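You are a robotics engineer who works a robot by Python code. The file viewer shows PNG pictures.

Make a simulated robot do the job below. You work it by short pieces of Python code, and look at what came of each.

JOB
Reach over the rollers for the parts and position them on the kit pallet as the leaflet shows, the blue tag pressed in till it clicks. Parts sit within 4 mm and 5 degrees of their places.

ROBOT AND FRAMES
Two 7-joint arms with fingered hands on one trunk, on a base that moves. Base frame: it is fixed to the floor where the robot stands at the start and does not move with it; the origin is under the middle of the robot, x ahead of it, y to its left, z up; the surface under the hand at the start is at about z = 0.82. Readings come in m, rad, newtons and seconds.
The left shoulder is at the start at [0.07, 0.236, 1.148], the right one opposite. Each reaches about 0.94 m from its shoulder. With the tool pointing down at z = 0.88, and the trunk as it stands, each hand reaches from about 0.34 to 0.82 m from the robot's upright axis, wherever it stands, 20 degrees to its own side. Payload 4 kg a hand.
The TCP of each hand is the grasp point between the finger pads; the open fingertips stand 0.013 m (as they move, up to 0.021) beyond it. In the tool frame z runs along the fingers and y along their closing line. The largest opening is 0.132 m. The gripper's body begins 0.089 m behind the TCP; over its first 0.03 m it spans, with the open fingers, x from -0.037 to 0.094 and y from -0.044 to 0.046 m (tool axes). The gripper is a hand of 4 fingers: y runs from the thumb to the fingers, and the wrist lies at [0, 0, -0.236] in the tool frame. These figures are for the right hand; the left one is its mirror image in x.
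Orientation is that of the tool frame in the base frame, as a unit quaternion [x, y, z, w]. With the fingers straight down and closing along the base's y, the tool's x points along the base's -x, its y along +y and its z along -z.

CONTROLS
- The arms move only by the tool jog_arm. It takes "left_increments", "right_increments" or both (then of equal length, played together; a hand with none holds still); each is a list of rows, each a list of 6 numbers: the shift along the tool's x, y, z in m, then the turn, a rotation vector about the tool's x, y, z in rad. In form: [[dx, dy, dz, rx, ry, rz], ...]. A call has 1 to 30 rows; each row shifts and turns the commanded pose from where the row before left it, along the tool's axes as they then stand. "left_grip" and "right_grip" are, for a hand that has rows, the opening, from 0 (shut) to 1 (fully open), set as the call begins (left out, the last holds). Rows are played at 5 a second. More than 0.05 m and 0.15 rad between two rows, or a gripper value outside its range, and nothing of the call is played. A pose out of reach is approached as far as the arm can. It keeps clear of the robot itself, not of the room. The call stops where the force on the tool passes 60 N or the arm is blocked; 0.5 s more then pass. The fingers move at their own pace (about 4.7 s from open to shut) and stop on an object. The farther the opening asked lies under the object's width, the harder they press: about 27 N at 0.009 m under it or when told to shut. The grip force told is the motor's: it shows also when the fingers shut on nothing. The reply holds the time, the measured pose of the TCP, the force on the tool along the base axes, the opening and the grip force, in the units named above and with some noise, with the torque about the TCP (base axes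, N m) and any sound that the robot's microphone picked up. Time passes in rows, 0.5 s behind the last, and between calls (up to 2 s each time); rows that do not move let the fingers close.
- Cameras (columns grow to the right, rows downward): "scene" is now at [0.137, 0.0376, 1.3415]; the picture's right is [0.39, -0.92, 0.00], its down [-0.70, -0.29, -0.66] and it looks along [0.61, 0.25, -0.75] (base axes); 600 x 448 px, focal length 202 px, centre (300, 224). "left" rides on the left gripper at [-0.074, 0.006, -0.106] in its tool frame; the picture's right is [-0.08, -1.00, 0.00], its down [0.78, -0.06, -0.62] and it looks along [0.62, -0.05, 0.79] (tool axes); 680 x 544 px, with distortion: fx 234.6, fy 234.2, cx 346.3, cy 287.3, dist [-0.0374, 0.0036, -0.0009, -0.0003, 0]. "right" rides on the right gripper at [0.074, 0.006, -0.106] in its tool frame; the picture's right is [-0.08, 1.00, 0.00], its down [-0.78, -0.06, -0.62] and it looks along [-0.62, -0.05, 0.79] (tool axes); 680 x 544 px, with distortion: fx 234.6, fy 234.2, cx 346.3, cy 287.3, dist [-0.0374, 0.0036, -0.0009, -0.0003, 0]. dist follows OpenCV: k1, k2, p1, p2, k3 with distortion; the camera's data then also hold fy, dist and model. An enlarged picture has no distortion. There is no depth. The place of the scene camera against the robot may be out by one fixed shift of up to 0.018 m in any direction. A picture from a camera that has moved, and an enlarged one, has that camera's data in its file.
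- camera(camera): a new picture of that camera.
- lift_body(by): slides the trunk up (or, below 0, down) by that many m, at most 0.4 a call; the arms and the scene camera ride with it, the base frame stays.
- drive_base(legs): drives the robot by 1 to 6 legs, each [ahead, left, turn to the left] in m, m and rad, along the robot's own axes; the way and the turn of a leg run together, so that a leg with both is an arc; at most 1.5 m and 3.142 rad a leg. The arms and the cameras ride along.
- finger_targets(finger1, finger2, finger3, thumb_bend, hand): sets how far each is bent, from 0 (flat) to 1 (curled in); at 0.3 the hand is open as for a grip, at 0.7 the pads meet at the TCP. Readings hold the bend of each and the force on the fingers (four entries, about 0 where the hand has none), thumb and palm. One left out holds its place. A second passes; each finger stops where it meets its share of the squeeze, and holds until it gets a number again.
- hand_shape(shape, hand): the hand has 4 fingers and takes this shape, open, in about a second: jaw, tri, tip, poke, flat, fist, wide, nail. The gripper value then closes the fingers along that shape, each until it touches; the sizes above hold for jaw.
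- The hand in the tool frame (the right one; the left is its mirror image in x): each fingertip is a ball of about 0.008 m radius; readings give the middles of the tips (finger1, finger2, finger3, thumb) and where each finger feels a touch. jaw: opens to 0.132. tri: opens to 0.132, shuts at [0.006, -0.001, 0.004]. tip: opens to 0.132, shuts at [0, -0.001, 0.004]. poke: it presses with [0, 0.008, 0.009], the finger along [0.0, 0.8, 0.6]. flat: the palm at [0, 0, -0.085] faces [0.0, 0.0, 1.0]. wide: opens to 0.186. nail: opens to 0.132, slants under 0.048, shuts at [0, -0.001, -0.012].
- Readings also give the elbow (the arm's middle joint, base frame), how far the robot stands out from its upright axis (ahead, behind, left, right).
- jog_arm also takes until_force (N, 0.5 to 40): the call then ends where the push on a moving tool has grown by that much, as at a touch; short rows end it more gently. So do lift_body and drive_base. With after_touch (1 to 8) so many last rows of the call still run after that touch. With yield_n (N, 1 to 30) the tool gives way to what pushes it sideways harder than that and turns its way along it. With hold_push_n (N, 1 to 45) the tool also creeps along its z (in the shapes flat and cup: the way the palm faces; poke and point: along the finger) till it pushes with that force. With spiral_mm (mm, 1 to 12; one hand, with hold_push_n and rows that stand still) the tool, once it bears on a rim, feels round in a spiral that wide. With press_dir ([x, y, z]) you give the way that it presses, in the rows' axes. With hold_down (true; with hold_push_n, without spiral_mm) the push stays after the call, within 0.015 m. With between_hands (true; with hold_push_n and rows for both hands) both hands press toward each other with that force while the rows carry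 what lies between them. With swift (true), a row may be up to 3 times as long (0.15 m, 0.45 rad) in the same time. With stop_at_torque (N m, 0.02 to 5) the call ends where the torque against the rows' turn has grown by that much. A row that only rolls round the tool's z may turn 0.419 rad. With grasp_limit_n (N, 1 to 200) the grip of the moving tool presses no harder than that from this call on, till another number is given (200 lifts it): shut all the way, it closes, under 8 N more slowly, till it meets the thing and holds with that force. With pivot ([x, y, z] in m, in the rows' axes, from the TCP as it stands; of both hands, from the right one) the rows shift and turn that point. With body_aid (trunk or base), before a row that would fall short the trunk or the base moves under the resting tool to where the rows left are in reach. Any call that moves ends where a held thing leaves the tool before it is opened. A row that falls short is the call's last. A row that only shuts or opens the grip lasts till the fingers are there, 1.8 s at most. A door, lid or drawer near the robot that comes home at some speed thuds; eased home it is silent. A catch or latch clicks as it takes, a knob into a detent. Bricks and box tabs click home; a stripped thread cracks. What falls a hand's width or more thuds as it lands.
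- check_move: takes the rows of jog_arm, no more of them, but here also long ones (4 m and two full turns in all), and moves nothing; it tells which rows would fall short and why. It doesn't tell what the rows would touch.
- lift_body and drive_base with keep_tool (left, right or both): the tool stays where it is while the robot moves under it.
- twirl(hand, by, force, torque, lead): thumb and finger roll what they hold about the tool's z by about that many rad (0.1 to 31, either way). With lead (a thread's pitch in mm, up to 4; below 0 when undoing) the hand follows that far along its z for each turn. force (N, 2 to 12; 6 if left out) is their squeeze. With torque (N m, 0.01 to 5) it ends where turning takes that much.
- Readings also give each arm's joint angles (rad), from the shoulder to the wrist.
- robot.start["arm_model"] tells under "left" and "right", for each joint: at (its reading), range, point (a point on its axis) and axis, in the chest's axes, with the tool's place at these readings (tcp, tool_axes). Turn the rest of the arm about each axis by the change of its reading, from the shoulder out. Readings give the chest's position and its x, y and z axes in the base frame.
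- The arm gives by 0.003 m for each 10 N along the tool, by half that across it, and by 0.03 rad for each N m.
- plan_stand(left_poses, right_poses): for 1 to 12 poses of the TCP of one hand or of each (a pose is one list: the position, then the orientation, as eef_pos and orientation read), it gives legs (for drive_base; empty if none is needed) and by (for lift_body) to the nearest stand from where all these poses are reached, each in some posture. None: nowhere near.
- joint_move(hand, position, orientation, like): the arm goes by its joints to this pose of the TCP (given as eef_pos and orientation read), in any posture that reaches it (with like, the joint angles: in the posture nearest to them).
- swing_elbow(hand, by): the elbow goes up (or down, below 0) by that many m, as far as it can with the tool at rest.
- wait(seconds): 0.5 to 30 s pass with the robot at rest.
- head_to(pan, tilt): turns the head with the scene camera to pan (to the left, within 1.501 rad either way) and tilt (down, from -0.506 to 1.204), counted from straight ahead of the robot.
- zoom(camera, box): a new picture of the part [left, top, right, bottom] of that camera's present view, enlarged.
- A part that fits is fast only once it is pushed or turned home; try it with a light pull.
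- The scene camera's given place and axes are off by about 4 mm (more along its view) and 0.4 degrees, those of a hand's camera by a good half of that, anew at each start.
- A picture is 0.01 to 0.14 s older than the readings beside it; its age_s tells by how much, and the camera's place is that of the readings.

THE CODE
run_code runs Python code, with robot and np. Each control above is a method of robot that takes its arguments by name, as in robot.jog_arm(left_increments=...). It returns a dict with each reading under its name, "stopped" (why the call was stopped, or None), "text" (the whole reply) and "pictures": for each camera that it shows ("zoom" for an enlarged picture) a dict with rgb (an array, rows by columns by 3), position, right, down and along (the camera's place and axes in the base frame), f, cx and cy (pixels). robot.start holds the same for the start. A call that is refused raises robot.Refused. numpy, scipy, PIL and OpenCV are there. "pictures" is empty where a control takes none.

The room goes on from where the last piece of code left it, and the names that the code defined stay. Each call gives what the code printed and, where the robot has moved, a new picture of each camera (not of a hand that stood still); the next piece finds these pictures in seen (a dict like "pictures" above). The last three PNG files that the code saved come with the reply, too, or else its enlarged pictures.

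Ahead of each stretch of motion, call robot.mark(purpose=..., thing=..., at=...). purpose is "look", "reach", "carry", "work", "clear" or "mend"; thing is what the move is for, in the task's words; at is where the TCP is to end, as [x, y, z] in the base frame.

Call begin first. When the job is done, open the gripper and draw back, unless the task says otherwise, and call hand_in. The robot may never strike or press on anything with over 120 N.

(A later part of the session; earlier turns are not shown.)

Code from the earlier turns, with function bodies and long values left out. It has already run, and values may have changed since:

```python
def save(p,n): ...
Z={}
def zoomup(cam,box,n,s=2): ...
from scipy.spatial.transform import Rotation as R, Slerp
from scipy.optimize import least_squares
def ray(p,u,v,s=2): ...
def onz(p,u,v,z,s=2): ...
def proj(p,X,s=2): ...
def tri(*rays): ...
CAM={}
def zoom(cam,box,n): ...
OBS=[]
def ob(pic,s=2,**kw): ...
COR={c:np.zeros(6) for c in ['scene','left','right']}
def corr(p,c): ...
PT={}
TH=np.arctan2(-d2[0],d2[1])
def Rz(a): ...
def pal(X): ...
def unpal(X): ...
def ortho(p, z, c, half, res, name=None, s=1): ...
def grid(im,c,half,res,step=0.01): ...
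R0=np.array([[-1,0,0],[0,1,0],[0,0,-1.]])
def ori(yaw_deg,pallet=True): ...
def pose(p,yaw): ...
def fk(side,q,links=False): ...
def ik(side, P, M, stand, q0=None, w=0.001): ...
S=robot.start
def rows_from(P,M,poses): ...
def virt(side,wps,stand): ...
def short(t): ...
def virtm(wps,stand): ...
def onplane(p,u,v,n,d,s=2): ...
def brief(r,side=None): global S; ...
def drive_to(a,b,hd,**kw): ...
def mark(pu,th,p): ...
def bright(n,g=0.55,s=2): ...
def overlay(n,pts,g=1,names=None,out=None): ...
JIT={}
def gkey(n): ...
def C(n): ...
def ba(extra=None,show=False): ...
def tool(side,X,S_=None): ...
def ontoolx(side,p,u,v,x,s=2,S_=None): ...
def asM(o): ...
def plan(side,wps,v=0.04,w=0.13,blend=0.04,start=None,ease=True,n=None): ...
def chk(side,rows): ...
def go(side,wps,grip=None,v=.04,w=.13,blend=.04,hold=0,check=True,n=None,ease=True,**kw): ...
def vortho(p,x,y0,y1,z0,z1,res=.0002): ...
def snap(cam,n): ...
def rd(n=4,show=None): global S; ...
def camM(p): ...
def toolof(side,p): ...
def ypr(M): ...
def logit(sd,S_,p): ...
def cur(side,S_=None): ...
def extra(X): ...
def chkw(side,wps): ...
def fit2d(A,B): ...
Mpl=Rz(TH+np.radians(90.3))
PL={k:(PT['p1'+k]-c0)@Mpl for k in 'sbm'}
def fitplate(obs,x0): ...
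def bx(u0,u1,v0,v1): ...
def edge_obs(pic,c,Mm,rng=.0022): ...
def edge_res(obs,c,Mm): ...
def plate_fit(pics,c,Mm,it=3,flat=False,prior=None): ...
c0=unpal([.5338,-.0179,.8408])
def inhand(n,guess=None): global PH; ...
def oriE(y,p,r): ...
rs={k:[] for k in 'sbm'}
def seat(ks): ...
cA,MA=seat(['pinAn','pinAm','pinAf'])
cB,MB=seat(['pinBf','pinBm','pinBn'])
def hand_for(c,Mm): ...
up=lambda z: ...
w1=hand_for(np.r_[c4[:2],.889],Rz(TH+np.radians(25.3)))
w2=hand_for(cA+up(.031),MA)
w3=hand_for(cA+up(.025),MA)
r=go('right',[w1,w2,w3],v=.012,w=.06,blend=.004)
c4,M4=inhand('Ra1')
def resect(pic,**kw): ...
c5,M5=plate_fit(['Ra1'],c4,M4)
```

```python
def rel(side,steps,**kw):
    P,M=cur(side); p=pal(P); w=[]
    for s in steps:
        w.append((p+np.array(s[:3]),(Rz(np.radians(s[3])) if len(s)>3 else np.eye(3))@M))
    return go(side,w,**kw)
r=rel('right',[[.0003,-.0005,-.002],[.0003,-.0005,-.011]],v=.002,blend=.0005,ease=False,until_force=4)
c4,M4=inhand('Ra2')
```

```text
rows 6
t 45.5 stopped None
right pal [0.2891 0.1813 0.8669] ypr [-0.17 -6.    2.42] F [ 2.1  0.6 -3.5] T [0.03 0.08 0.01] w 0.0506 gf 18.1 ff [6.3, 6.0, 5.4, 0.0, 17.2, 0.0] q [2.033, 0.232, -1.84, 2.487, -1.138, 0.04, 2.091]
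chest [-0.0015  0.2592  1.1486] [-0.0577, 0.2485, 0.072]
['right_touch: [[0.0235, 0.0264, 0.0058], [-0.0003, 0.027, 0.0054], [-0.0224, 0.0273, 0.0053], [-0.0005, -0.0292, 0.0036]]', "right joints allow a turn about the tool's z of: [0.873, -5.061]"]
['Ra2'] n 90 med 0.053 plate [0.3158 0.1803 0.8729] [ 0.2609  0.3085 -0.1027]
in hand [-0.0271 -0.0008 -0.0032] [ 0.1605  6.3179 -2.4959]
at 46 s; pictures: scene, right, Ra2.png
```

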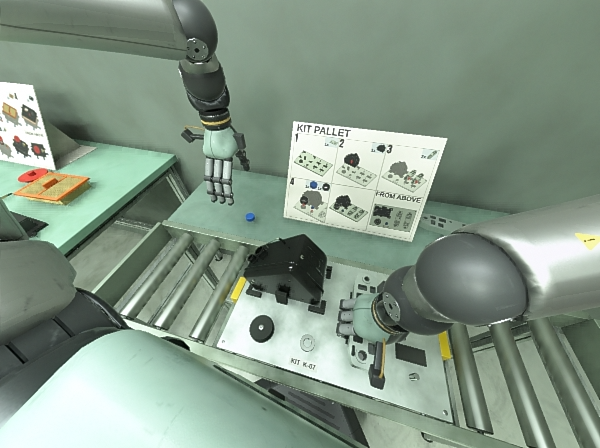

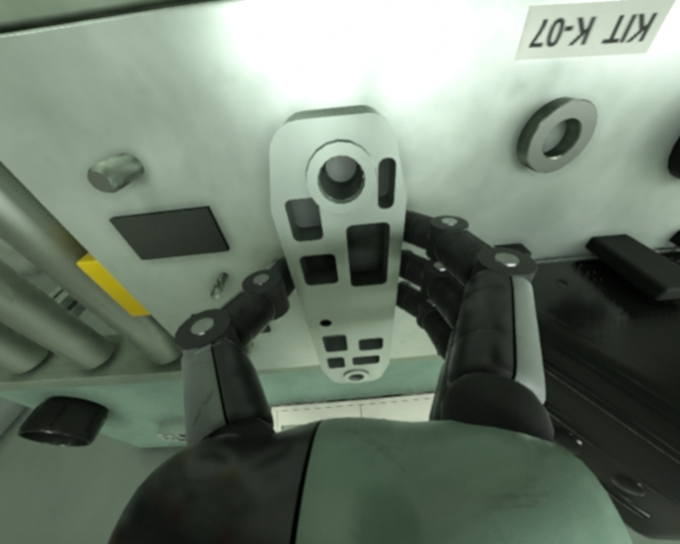

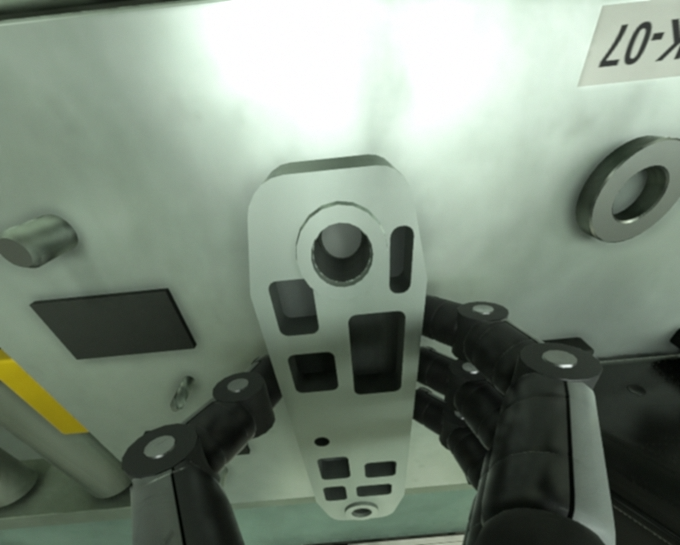

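```python
r=rel('right',[[.0002,0,-.018]],v=.003,ease=False,until_force=7)
c4,M4=inhand('Ra3')
zoom('scene',[325,255,415,385],'Sa3');overlay('Sa3',[v for k,v in PT.items() if k[:3] in('pad','scr','soc')]+[cA+MA@v for v in PL.values()],.8)
```

```text
rows 7
t 47.6 stopped stopped in row 7 (right hand): the force on the tool changed by as much as was asked; the commanded pose now lies on the row's line, as far along as the tool got
right pal [0.2899 0.1822 0.8527] ypr [-0.22 -6.02  2.48] F [ 1.   0.7 -2.6] T [ 0.03  0.1  -0.01] w 0.0506 gf 18.4 ff [6.4, 5.8, 5.3, 0.0, 17.4, 0.0] q [1.998, 0.213, -1.868, 2.475, -1.138, -0.007, 2.084]
chest [-0.0016  0.259   1.1486] [-0.0577, 0.2485, 0.072]
['right_touch: [[0.0239, 0.0269, 0.0049], [-0.0002, 0.0269, 0.0049], [-0.0227, 0.0264, 0.0052], [-0.0002, -0.0285, 0.004]]', "right joints allow a turn about the tool's z of: [0.873, -5.061]", "stopped in row 7 (right hand): the force on the tool changed by as much as was asked; the commanded pose now lies on the row's line, as far along as the tool got"]
['Ra3'] n 90 med 0.051 plate [0.3165 0.181  0.8589] [0.213  0.0763 0.0353]
in hand [-0.0271 -0.0009 -0.0034] [ 0.1654  6.1041 -2.418 ]
at 48 s; pictures: scene, right, Ra3.png, Sa3.png
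```

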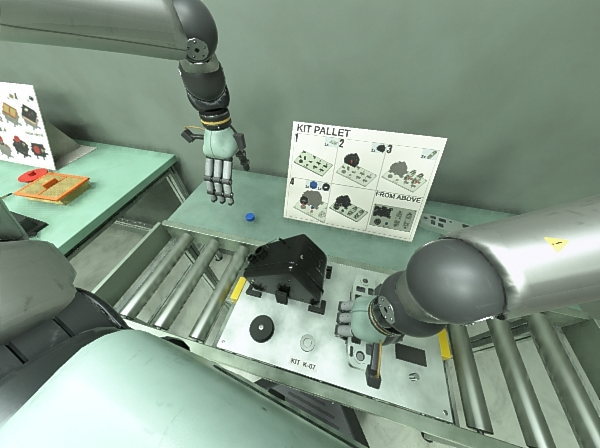

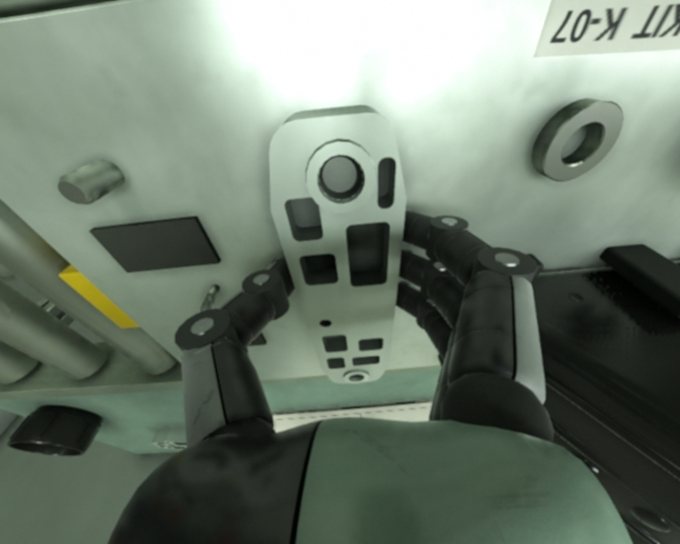

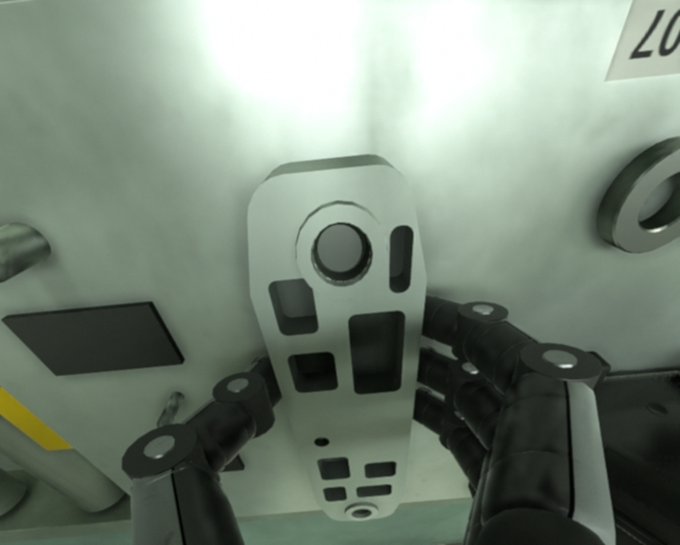

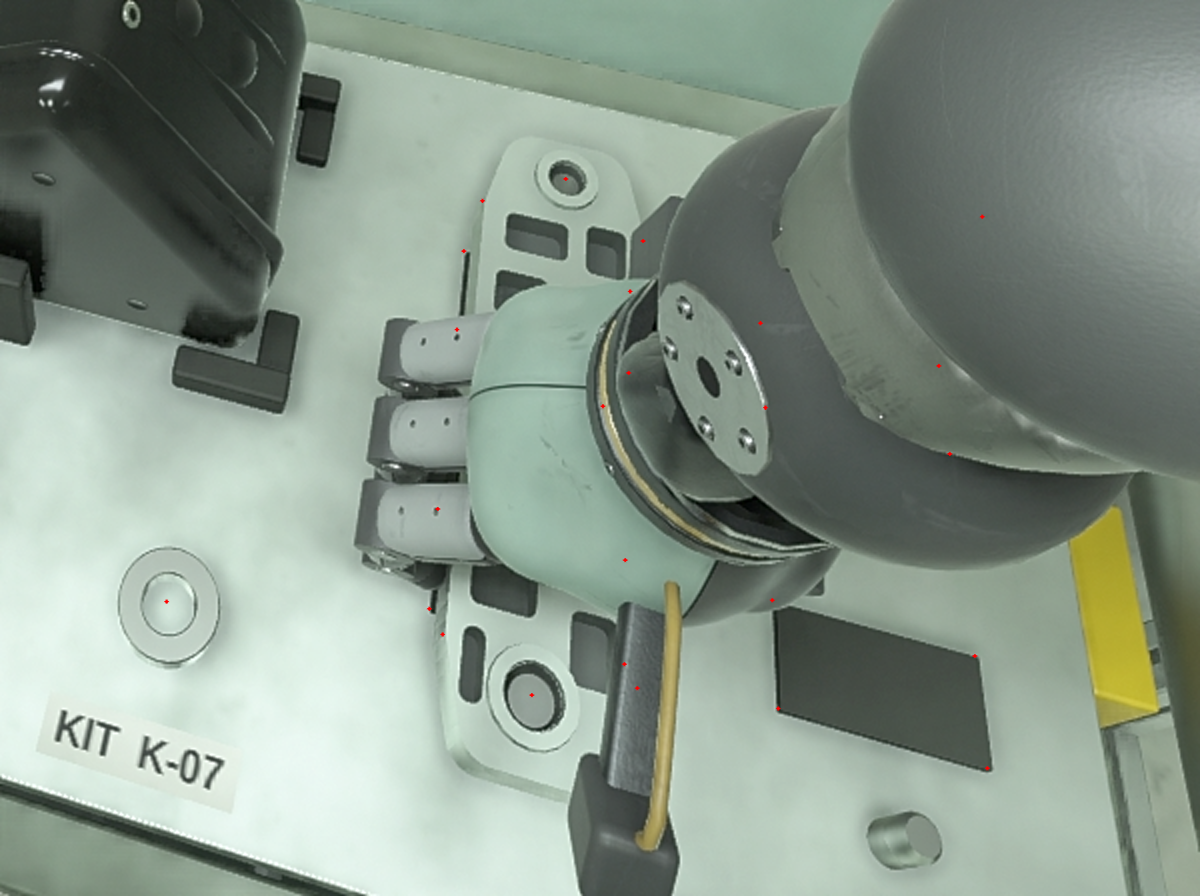

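```python
Rm,t,res=fit2d([PL[k] for k in 'bms'],[PT['p2'+k] for k in 'bms']); c2,M2=plate_fit(['Rq2','Rplates'],t+[0,0,.841],Rm,flat=True)
PHg=(np.array([0,-.001,-.0048]),R0@R.from_euler('ZYX',[0,0,-1.5],degrees=True).as_matrix())
PH=PHg; G,Mh=hand_for(c2,M2); print(G,ypr(Mh))
P,M=cur('right')
mark('clear','first plate',pal(P)+up(.045))
r=robot.jog_arm(right_increments=[[0.]*6],right_grip=.072/.132); brief(r,'right')
mark('reach','second plate',G)
r=go('right',[(pal(P)+up(.05),M),([.55,-.04,.91],62),(G+up(.06),Mh),(G+up(.035),Mh)],v=.04,blend=.018)
if r:
    c6,M6=inhand('Rb0',(c2,M2))
    zoom('scene',[325,255,415,385],'Sa4');bright('Sa4',.8);plate_fit(['Sa4'],cA,MA,flat=True)
```

```text
['Rq2', 'Rplates'] n 172 med 0.1 plate [ 0.6782 -0.089   0.841 ] [81.3272  0.      0.    ]
[ 0.6771 -0.0888  0.8362] [81.3272  0.      1.5   ]
t 49.0 stopped None
right pal [0.2895 0.1801 0.8522] ypr [-0.27 -6.1   2.43] F [ 0.1 -0.   0.4] T [-0.01 -0.02  0.01] w 0.0714 gf 0.1 ff [0.0, 0.0, 0.2, 0.1, 0.0, 0.1] q [1.998, 0.213, -1.869, 2.478, -1.138, -0.012, 2.086]
chest [-0.0018  0.259   1.1487] [-0.0577, 0.2485, 0.072]
["right joints allow a turn about the tool's z of: [0.873, -5.061]"]
NOT MOVED 16 x15(joint 3 at 0.01)
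at 49 s; pictures: scene, right
```

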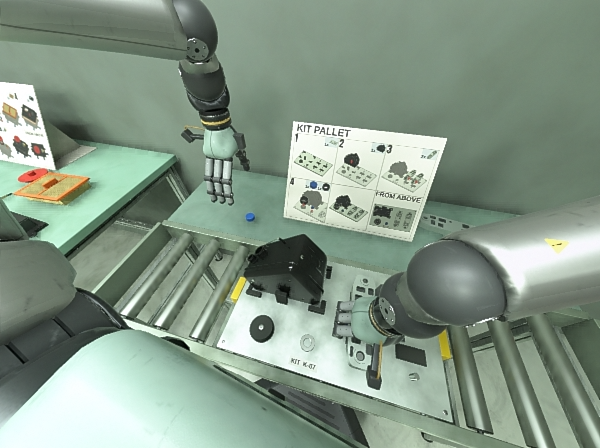

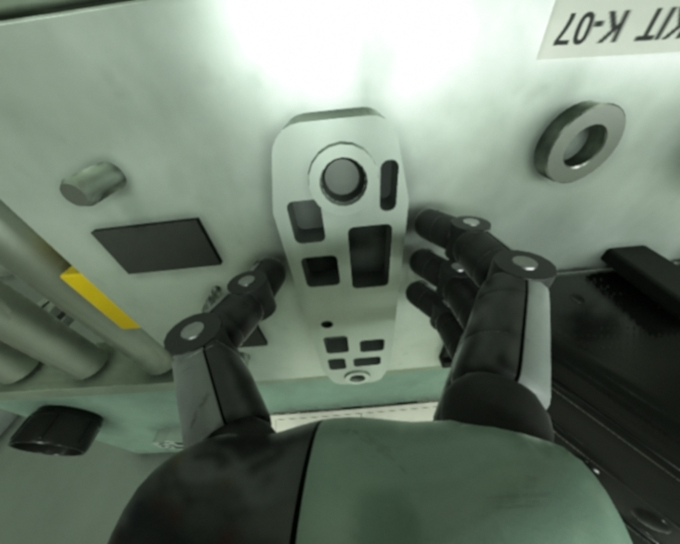

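```python
ch=pal(S['chest position']); hd=np.arctan2(S['chest axes'][0][1],S['chest axes'][0][0]); print(ch,hd)
for st in [(ch[0],ch[1],hd,ch[2]),(ch[0],ch[1],hd,1.11),(ch[0],ch[1],.11,ch[2]),(ch[0],.2,.11,ch[2]),(ch[0],.15,.15,ch[2])]:
    out=[]
    for p,m in [(G,Mh),(G+up(.035),Mh),(G,ori(81.3)),([.3176,.076,.8535],ori(180)),([.3176,.076,.885],ori(180)),([.553,-.263,.85],ori(90))]:
        q,e=ik('right',unpal(p),m,st,S['right_joint angles'],w=1e-4); out.append((round(e,4),float(round(q[3],2))))
    print(np.round(st,3),[(float(a),b) for a,b in out])
TW=[([.3,.55,1.03],90),([.2364,.2907,1.03],90),([.2364,.2907,.85],90)]
RW3=[([.3,.15,.95],0),([.24,.25,.95],0),([.2377,.396,.95],0),([.2377,.396,.865],0)]
for h in [-.15,0,.07]:
  for a,b in [(-.06,.26),(-.12,.26),(-.16,.26),(-.16,.33),(-.2,.2)]:
    for z in [1.148,1.33]:
      st=(a,b,h,z); print(np.round(st,2),'T',short(virt('left',TW,st)),'R',short(virt('right',RW3,st)))
```

```text
[-0.0018  0.259   1.1487] 0.06845057396701013
[-0.002  0.259  0.068  1.149] [(0.0037, 0.45), (0.0051, 0.47), (0.0, 0.6), (0.1083, 2.5), (0.132, 2.5), (0.0, 1.18)]
[-0.002  0.259  0.068  1.11 ] [(0.0053, 0.48), (0.0083, 0.5), (0.0, 0.55), (0.1375, 2.5), (0.1619, 2.5), (0.0, 1.17)]
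[-0.002  0.259  0.11   1.149] [(0.0, 0.63), (0.0, 0.59), (0.0, 0.77), (0.0, 2.47), (0.0, 2.48), (0.0, 1.22)]
[-0.002  0.2    0.11   1.149] [(0.0, 0.78), (0.0, 0.77), (0.0, 0.87), (0.0, 2.41), (0.0, 2.42), (0.0, 1.38)]
[-0.002  0.15   0.15   1.149] [(0.0, 0.92), (0.0, 0.92), (0.0, 0.98), (0.0, 2.37), (0.0, 2.38), (0.0, 1.52)]
[-0.06  0.26 -0.15  1.15] T x1,2,3(joint 4, 5 0.021) R x3,4(the arm wo 0.059)
[-0.06  0.26 -0.15  1.33] T x1,2,3(joint 4, 5 0.066) R x3,4(joint 2, 5 0.054)
[-0.12  0.26 -0.15  1.15] T x2,3(joint 4, 5 0.135) R x3,4(the arm wo 0.067)
[-0.12  0.26 -0.15  1.33] T x2,3(joint 4, 5 0.218) R x3,4(joint 2, 5 0.056)
[-0.16  0.26 -0.15  1.15] T ok R x3,4(the arm wo 0.078)
[-0.16  0.26 -0.15  1.33] T x3(joint 1, 2 0.107) R x3,4(joint 2, 5 0.062)
[-0.16  0.33 -0.15  1.15] T x2,3(joint 2, 5 0.011) R ok
[-0.16  0.33 -0.15  1.33] T x2,3(joint 1, 2 0.029) R x4(the arm wo 0.008)
[-0.2   0.2  -0.15  1.15] T ok R x3,4(the arm wo 0.146)
[-0.2   0.2  -0.15  1.33] T x3(joint 1, 2 0.033) R x3,4(joint 2, 5 0.138)
[-0.06  0.26  0.    1.15] T x2,3(joint 4, 5 0.248) R x3,4(the arm wo 0.015)
[-0.06  0.26  0.    1.33] T x1,2,3(joint 4 at 0.022) R x3,4(joint 2, 5 0.007)
[-0.12  0.26  0.    1.15] T x3(joint 2, 5 0.113) R x3,4(the arm wo 0.012)
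[-0.12  0.26  0.    1.33] T x2,3(joint 1, 2 0.027) R x4(the arm wo 0.042)
[-0.16  0.26  0.    1.15] T x3(joint 1, 2 0.057) R x3,4(the arm wo 0.021)
[-0.16  0.26  0.    1.33] T x2,3(joint 1, 2 0.019) R x3,4(joint 2, 5 0.007)
[-0.16  0.33  0.    1.15] T x2,3(joint 2, 5 0.074) R ok
[-0.16  0.33  0.    1.33] T x2,3(joint 1, 2 0.09) R ok
[-0.2   0.2   0.    1.15] T ok R x3,4(the arm wo 0.094)
[-0.2   0.2   0.    1.33] T x3(joint 1, 2 0.099) R x3,4(joint 2, 5 0.078)
[-0.06  0.26  0.07  1.15] T x2,3(joint 4, 5 0.212) R ok
[-0.06  0.26  0.07  1.33] T x2,3(joint 4, 5 0.264) R ok
[-0.12  0.26  0.07  1.15] T x2,3(joint 2, 5 0.026) R ok
[-0.12  0.26  0.07  1.33] T x2,3(joint 1, 2 0.051) R ok
[-0.16  0.26  0.07  1.15] T x2,3(joint 2, 5 0.03) R ok
[-0.16  0.26  0.07  1.33] T x2,3(joint 1, 2 0.047) R ok
[-0.16  0.33  0.07  1.15] T x2,3(joint 2, 5 0.105) R ok
[-0.16  0.33  0.07  1.33] T x2,3(joint 1, 2 0.12) R ok
[-0.2   0.2   0.07  1.15] T ok R x3,4(the arm wo 0.07)
[-0.2   0.2   0.07  1.33] T x3(joint 1, 2 0.147) R x3,4(joint 2, 5 0.05)
at 49 s; pictures: scene
```

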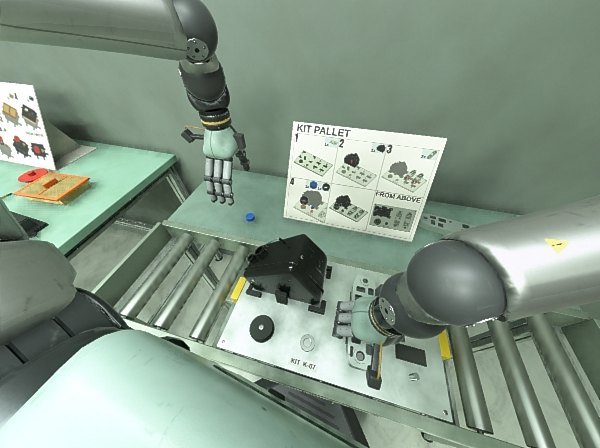

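```python
PH=(np.array([0,-.001,-.0052]),R0.copy()); G,Mh=hand_for(c2,M2)
P,M=cur('right')
r=go('right',[(pal(P)+up(.05),M),([.55,-.04,.905],62),(G+[-.004,0,.05],Mh),(G+up(.03),Mh)],v=.04,blend=.018)
if r:
    c6,M6=inhand('Rb0',(c2,M2))
    zoom('scene',[325,255,415,385],'Sa4');bright('Sa4',.8);plate_fit(['Sa4'],cA,MA,flat=True)
```

```text
rows 16
t 52.7 stopped None
right pal [ 0.6811 -0.087   0.8659] ypr [81.29  0.13  0.03] F [ 0.   0.2 -0.3] T [-0.02 -0.02 -0.01] w 0.0715 gf 0.1 ff [0.0, 0.0, 0.0, 0.0, 0.0, 0.0] q [1.756, 0.054, -2.543, 0.487, -1.204, 0.923, -1.038]
chest [-0.0022  0.2577  1.1484] [-0.0577, 0.2485, 0.072]
["right joints allow a turn about the tool's z of: [4.014, -1.92]"]
['Rb0'] n 90 med 0.058 plate [ 0.6786 -0.0884  0.8402] [81.1548  0.1854 -0.1629]
in hand [0.0017 0.0023 0.0257] [-0.1394  0.059  -0.1889]
['Sa4'] n 90 med 0.098 plate [0.3168 0.1805 0.8583] [0.2079 0.     0.    ]
at 53 s; pictures: scene, right, Rb0.png, Sa4.png
```

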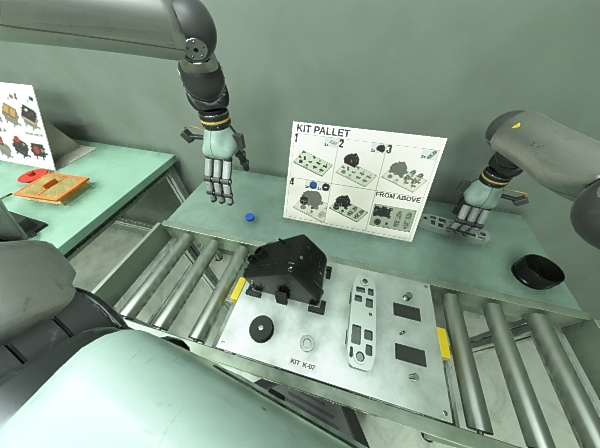

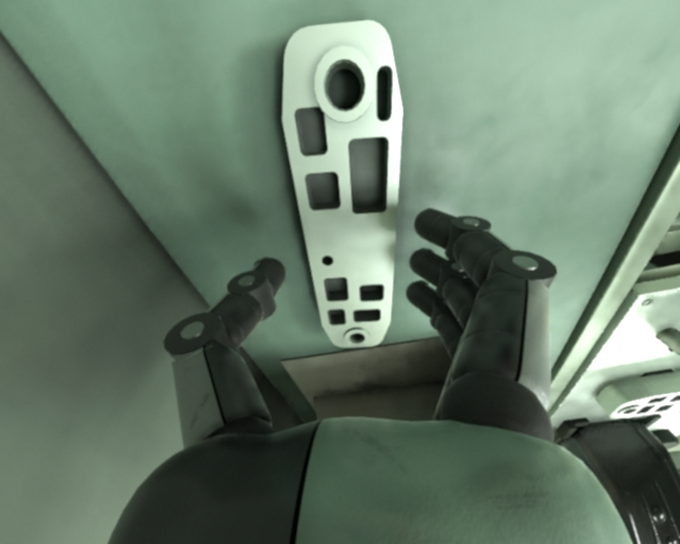

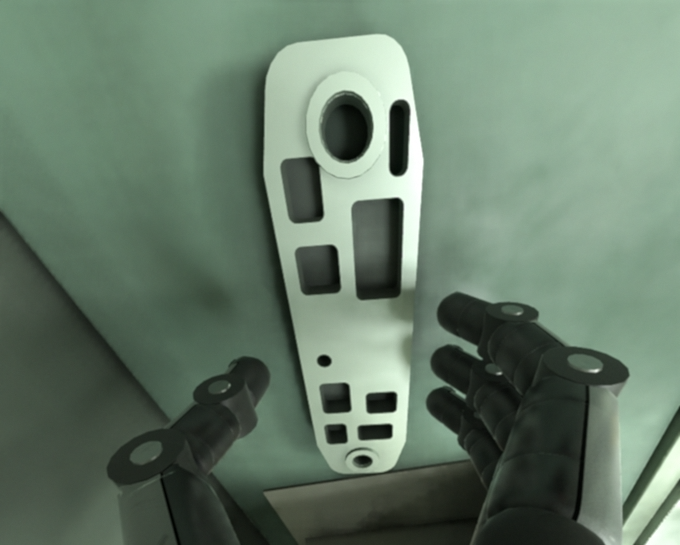

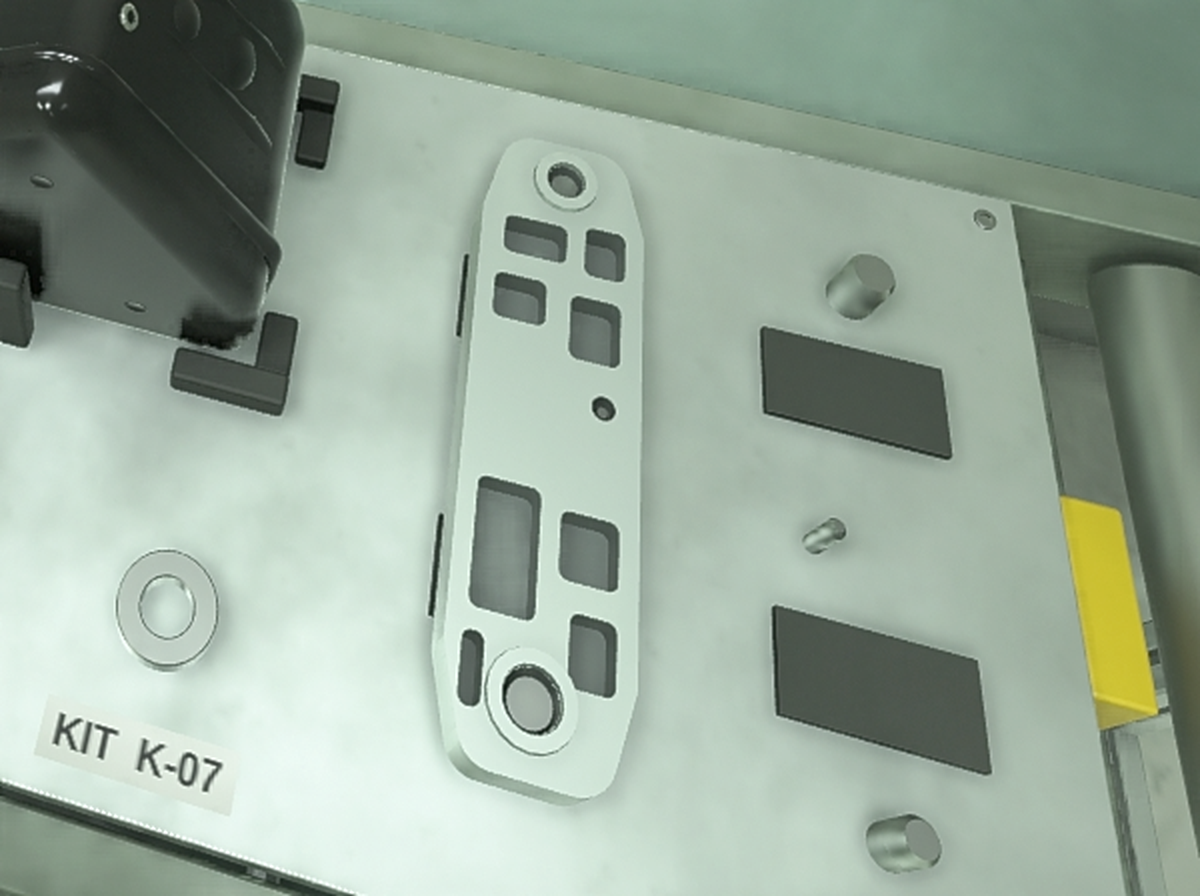

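```python
PH=(np.array([0,-.001,-.0052]),R0@R.from_euler('ZYX',[0,0,-.9],degrees=True).as_matrix()); G,Mh=hand_for(c6,M6)
r=go('right',[(G+up(.02),Mh),(G,Mh)],v=.005,blend=.002,ease=False,until_force=4)
if r:
    c6,M6=inhand('Rb1',(c6,M6))
    if PH[0][2]<-.0035:
        r=robot.jog_arm(right_increments=[[0.]*6],right_grip=0.0,grasp_limit_n=18); brief(r,'right')
        c6,M6=inhand('Rb2')
```

```text
rows 7
t 55.3 stopped None
right pal [ 0.6763 -0.0884  0.8357] ypr [81.21  0.05  0.72] F [ 0.3 -0.3  1.1] T [0.   0.02 0.  ] w 0.0715 gf 0.0 ff [0.1, 0.1, 0.0, 0.1, 0.0, 0.0] q [1.71, 0.075, -2.494, 0.499, -1.185, 0.86, -1.028]
chest [-0.0024  0.2577  1.1484] [-0.0577, 0.2485, 0.072]
["right joints allow a turn about the tool's z of: [4.189, -2.094]"]
['Rb1'] n 90 med 0.05 plate [ 0.6795 -0.0886  0.842 ] [81.1454  0.1097 -0.0487]
in hand [-0.0003 -0.0032 -0.0063] [-0.062   0.0559 -0.7699]
t 57.5 stopped None
right pal [ 0.6765 -0.0884  0.8355] ypr [81.22  0.08  0.71] F [-0.5 -1.1 -1.1] T [-0.01 -0.03 -0.01] w 0.0507 gf 18.3 ff [5.2, 6.3, 5.6, 0.0, 18.4, 0.1] q [1.71, 0.075, -2.494, 0.499, -1.187, 0.859, -1.028]
chest [-0.0022  0.2577  1.1484] [-0.0577, 0.2485, 0.072]
['right_touch: [[0.0224, 0.0251, 0.0046], [0.0, 0.0251, 0.0059], [-0.0238, 0.024, 0.0042], [0.0001, -0.0319, 0.0041]]', "right joints allow a turn about the tool's z of: [4.189, -2.094]"]
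['Rb2'] n 90 med 0.05 plate [ 0.6799 -0.0882  0.8418] [81.2886  0.1432 -0.0977]
in hand [-0.0007 -0.0033 -0.0063] [ 0.0633  0.0642 -0.8051]
at 58 s; pictures: scene, right, Rb1.png, Rb2.png
```

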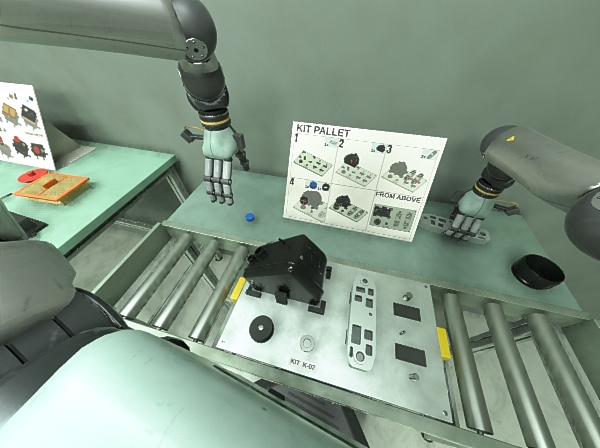

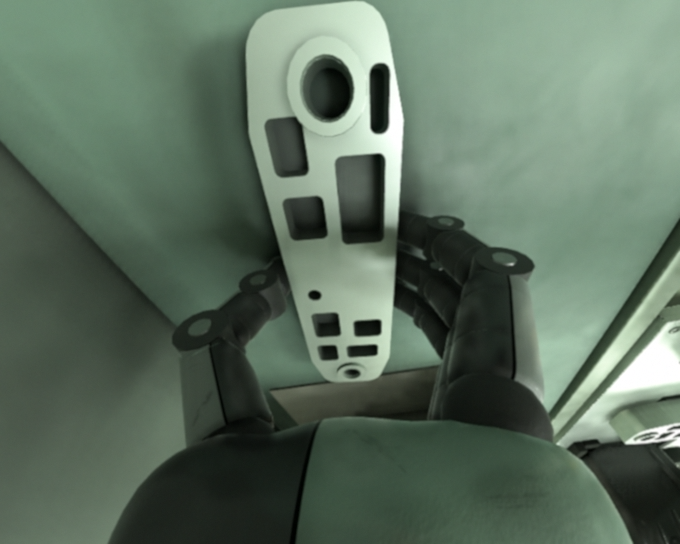

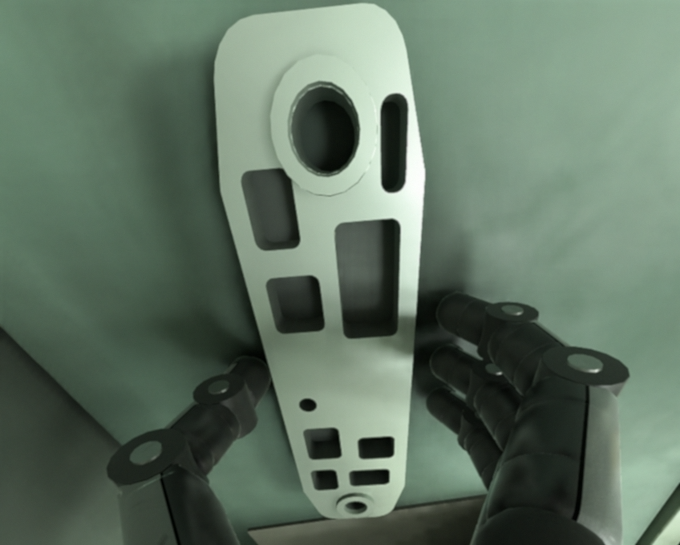

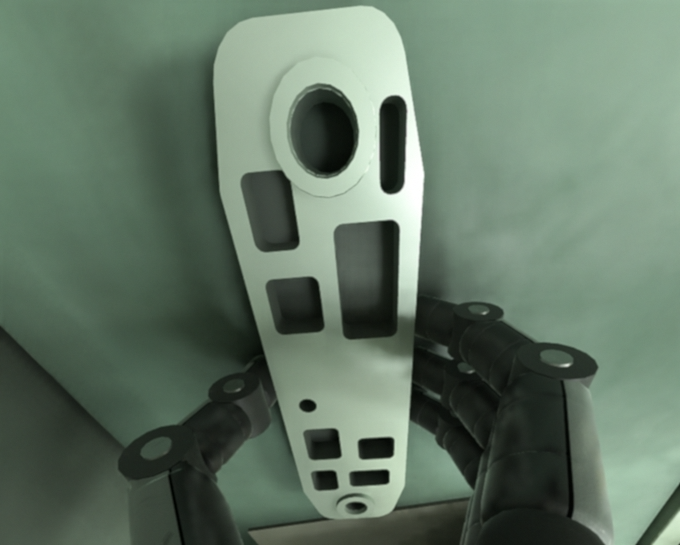

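```python
Yw=lambda y:Rz(TH+np.radians(y))
PH0=PH
mark('carry','second plate',hand_for(cB,MB)[0])
W=[hand_for(unpal([.672,-.088,.875]),Yw(81.3)),hand_for(unpal([.55,-.07,.888]),Yw(108))]
W2=[hand_for(unpal([.43,.055,.892]),Yw(152)),hand_for(cB+up(.033),MB),hand_for(cB+up(.025),MB)]
print(chkw('right',W+W2+[hand_for(cB,MB)]))
r=go('right',W,v=.018,w=.08,blend=.012)
if r:
    c6,M6=inhand('Rb3')
    if r['stopped'] is None and np.abs(PH[0]-PH0[0]).max()<.001 and R.from_matrix(PH[1].T@PH0[1]).magnitude()<.025:
        W2=[hand_for(unpal([.43,.055,.892]),Yw(152)),hand_for(cB+up(.033),MB),hand_for(cB+up(.025),MB)]
        r=go('right',W2,v=.018,w=.08,blend=.01)
        if r:
            c6,M6=inhand('Rb4');overlay('Rb4',[v for k,v in PT.items() if k[:3] in('pin','pad','scr','soc')],.8)
            zoom('scene',[340,262,460,422],'Sb4');overlay('Sb4',[v for k,v in PT.items() if k[:3] in('pin','pad','scr','soc')]+[c6+M6@v for v in PL.values()],.8)
```

```text
ok
rows 11
t 60.8 stopped None
right pal [ 0.5455 -0.0707  0.8809] ypr [108.04  -0.13   0.95] F [ 0.3  0.5 -4.5] T [-0.04  0.01 -0.01] w 0.0503 gf 17.5 ff [5.5, 5.9, 5.6, 0.0, 17.0, 0.1] q [1.981, 0.578, -2.11, 1.506, -1.299, 0.365, -1.143]
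chest [-0.0021  0.2567  1.1477] [-0.0577, 0.2485, 0.072]
['right_touch: [[0.0231, 0.0246, 0.0046], [0.0001, 0.025, 0.0056], [-0.0233, 0.0249, 0.0053], [0.0006, -0.0311, 0.0036]]', "right joints allow a turn about the tool's z of: [4.189, -1.92]"]
['Rb3'] n 90 med 0.054 plate [ 0.5483 -0.069   0.8869] [108.0966   0.1718  -0.067 ]
in hand [-0.0008 -0.0031 -0.006 ] [ 0.0484  0.3042 -1.0187]
rows 18
t 64.8 stopped None
right pal [0.3184 0.0737 0.8774] ypr [179.84  -0.38   0.66] F [-0.2  0.4 -4.2] T [-0.01 -0.01  0.02] w 0.0503 gf 18.0 ff [5.4, 5.9, 5.5, 0.0, 16.8, 0.0] q [2.079, 0.586, -1.962, 2.447, -1.203, 0.201, -1.466]
chest [-0.0019  0.258   1.15  ] [-0.0577, 0.2485, 0.072]
['right_touch: [[0.0228, 0.0248, 0.0052], [0.0, 0.0248, 0.0053], [-0.0228, 0.0257, 0.0045], [-0.0002, -0.0303, 0.0033]]', "right joints allow a turn about the tool's z of: [4.363, -1.571]"]
['Rb4'] n 90 med 0.055 plate [0.3177 0.0769 0.8835] [179.8721  -0.0412  -0.285 ]
in hand [-0.0008 -0.0031 -0.0061] [ 0.0277  0.3387 -0.9461]
at 65 s; pictures: scene, right, Rb3.png, Rb4.png, Sb4.png
```

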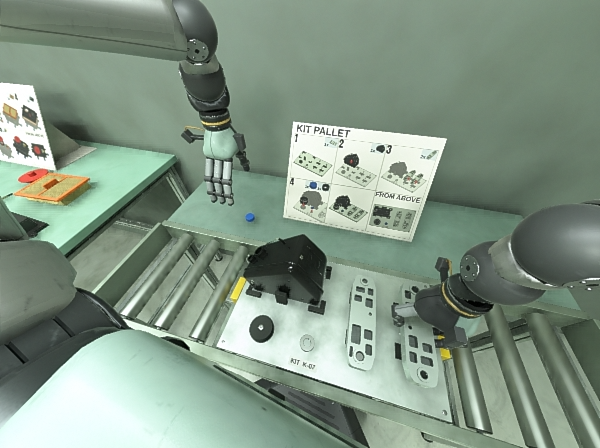

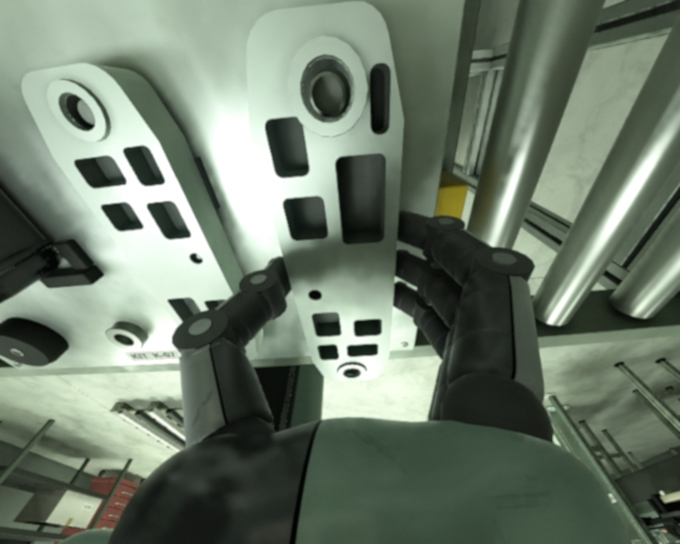

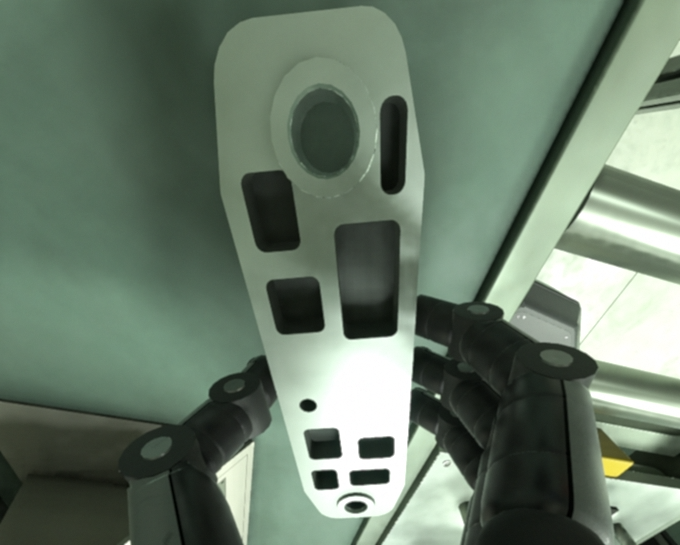

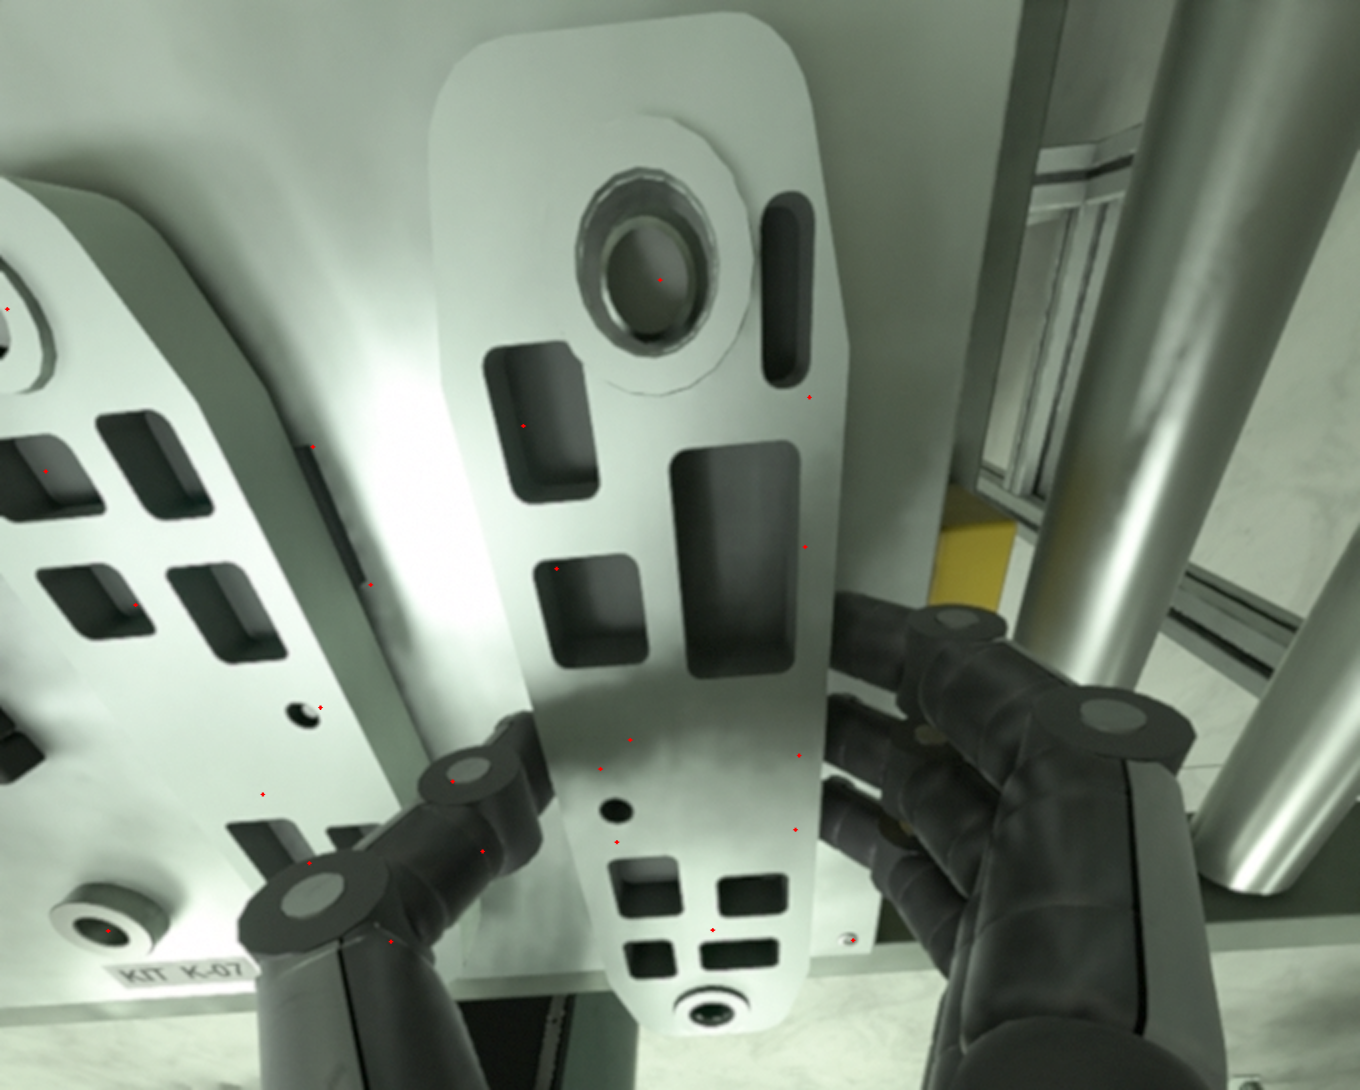

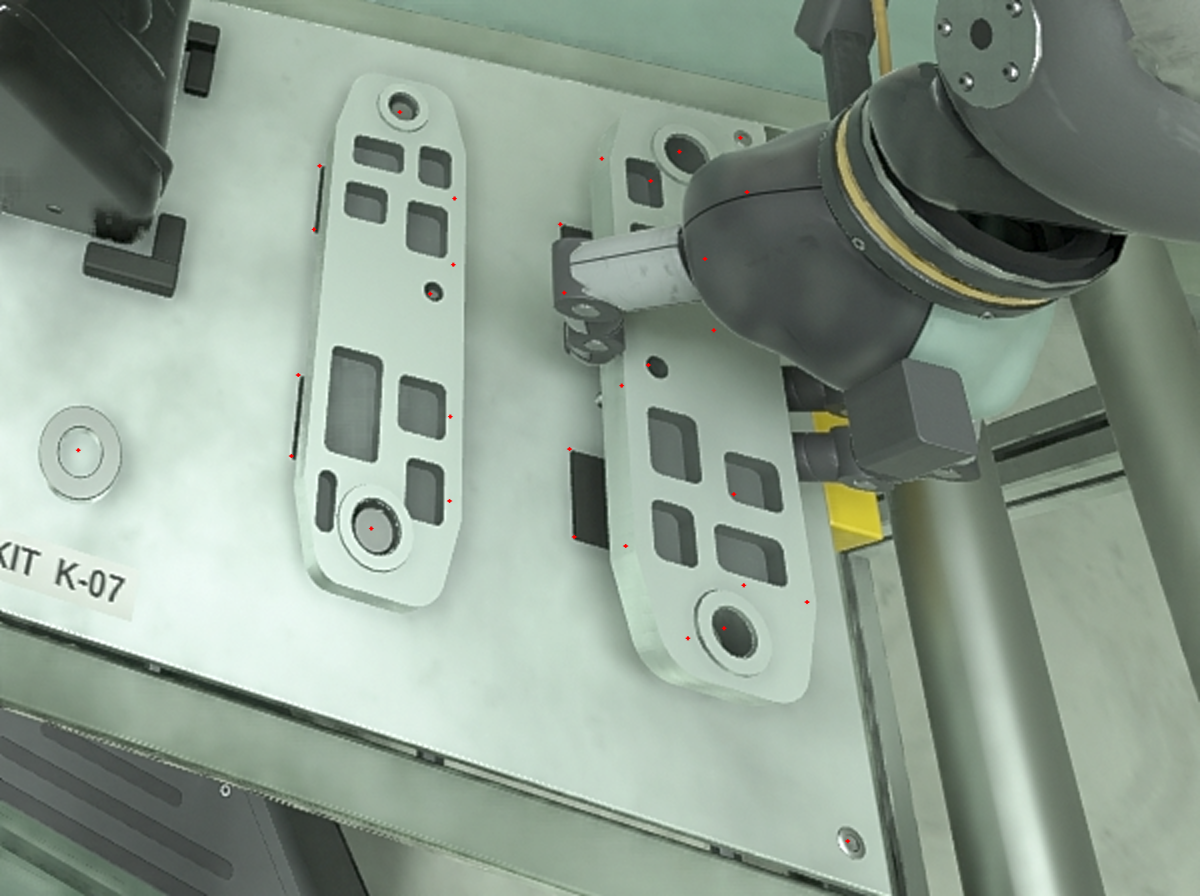

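```python
resect('Rb4',pinBf=(649,278),scrNR=(848,939),sock=(102,931),padAf_fr=(304,447),padAf_nr=(363,585),pinAm=(313,708))
c5,M5=plate_fit(['Rb4'],c6,M6)
for k,q in zip('bms',['pinBf','pinBm','pinBn']): print(k,pal(PT[q]-(c5+M5@[PL[k][0],PL[k][1],-.022]))*1000)
plate_fit(['Rb4'],cA,MA,flat=True)
resect('Sb4',sock=(80,452),scrNR=(851,843),scrFR=(742,138),padBn_fl=(571,451),padBf_fl=(562,225),pinAn=(374,530),padBn_nl=(576,539))
for (u,v),q in [((733,632),'pinBn'),((686,153),'pinBf')]: print(pal(PT[q]-onz(C('Sb4'),u,v,c5[2]+.0025))*1000)
plate_fit(['Sb4'],c5,M5,flat=True);plate_fit(['Sb4'],cA,MA,flat=True);plate_fit(['Sb4','Rb4'],c5,M5);print(pal(cB),ypr(MB@R0))
```

```text
resect [ 1.5667 -0.0112 -0.1457 -1.0256  1.8117  1.0721] [0.22 0.16 0.11 0.11 0.12 0.16]
['Rb4'] n 90 med 0.051 plate [0.3175 0.0751 0.8836] [179.8886  -0.1112  -0.1419]
b [ 0.1356  1.3192 -5.6693]
m [ 0.1354  0.7996 -6.1984]
s [ 0.1311  0.4211 -6.2001]
['Rb4'] n 54 med 0.094 plate [0.3163 0.1827 0.8583] [0.2095 0.     0.    ]
resect [-0.2776 -0.2925  0.3515  0.2935 -0.0803  0.9534] [0.07 0.06 0.15 0.34 0.1  0.26 0.29]
[  0.041    0.433  -30.5342]
[ -0.2607   1.4982 -30.3288]
['Sb4'] n 64 med 0.1 plate [0.3176 0.0746 0.8836] [179.8324  -0.1112  -0.1419]
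['Sb4'] n 90 med 0.097 plate [0.3172 0.1812 0.8583] [0.1514 0.     0.    ]
['Sb4', 'Rb4'] n 155 med 0.093 plate [0.3176 0.075  0.8839] [179.9811  -0.3041   0.0471]
[0.3176 0.0761 0.8583] [-179.8032    0.        0.    ]
at 65 s; pictures: none, as the robot has not moved
```

```python
PH0=PH
r=rel('right',[[.0001,.0009,-.002,.31],[.0001,.0009,-.0115,.31]],v=.002,blend=.0005,ease=False,until_force=4)
c6,M6=inhand('Rb5')
if r['stopped'] is None and np.abs(PH[0]-PH0[0]).max()<.001 and R.from_matrix(PH[1].T@PH0[1]).magnitude()<.015:
    r=rel('right',[[0,0,-.017]],v=.003,ease=False,until_force=7)
    c6,M6=inhand('Rb6')
zoom('scene',[340,262,460,422],'Sb5');overlay('Sb5',[v for k,v in PT.items() if k[:3] in('scr','soc')]+[cB+MB@v for v in PL.values()],.8)
```

```text
rows 6
t 66.3 stopped None
right pal [0.3171 0.0751 0.8656] ypr [-179.72   -0.41    0.83] F [ 0.2  0.7 -4.7] T [-0.03 -0.04 -0.03] w 0.0503 gf 17.6 ff [5.5, 6.0, 5.5, 0.0, 16.7, 0.0] q [2.065, 0.569, -1.991, 2.438, -1.182, 0.169, -1.473]
chest [-0.0036  0.2574  1.1488] [-0.0577, 0.2485, 0.072]
['right_touch: [[0.0236, 0.0248, 0.0049], [-0.0004, 0.0251, 0.0049], [-0.0236, 0.0255, 0.0052], [0.0002, -0.0313, 0.0032]]', "right joints allow a turn about the tool's z of: [4.363, -1.396]"]
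['Rb5'] n 90 med 0.056 plate [0.3163 0.0783 0.8716] [-179.7264   -0.038    -0.0915]
in hand [-0.0008 -0.0031 -0.006 ] [-0.0129  0.3731 -0.9182]
rows 6
t 68.2 stopped stopped in row 6 (right hand): the force on the tool changed by as much as was asked; the commanded pose now lies on the row's line, as far along as the tool got
right pal [0.3173 0.0738 0.8517] ypr [-179.65   -0.31    0.8 ] F [-0.2 -0.3 -2.7] T [-0.01 -0.02  0.01] w 0.0503 gf 17.8 ff [5.5, 6.1, 5.6, 0.1, 17.0, 0.0] q [2.032, 0.562, -2.007, 2.431, -1.178, 0.126, -1.48]
chest [-0.0037  0.2575  1.1488] [-0.0577, 0.2485, 0.072]
['right_touch: [[0.0232, 0.0258, 0.0045], [0.001, 0.0247, 0.0056], [-0.023, 0.0262, 0.0049], [0.0002, -0.031, 0.0025]]', "right joints allow a turn about the tool's z of: [4.363, -1.396]", "stopped in row 6 (right hand): the force on the tool changed by as much as was asked; the commanded pose now lies on the row's line, as far along as the tool got"]
['Rb6'] n 90 med 0.054 plate [0.3164 0.077  0.8578] [-179.5838    0.19     -0.0511]
in hand [-0.0008 -0.0031 -0.0061] [ 0.0556  0.505  -0.8514]
at 68 s; pictures: scene, right, Rb5.png, Rb6.png, Sb5.png
```

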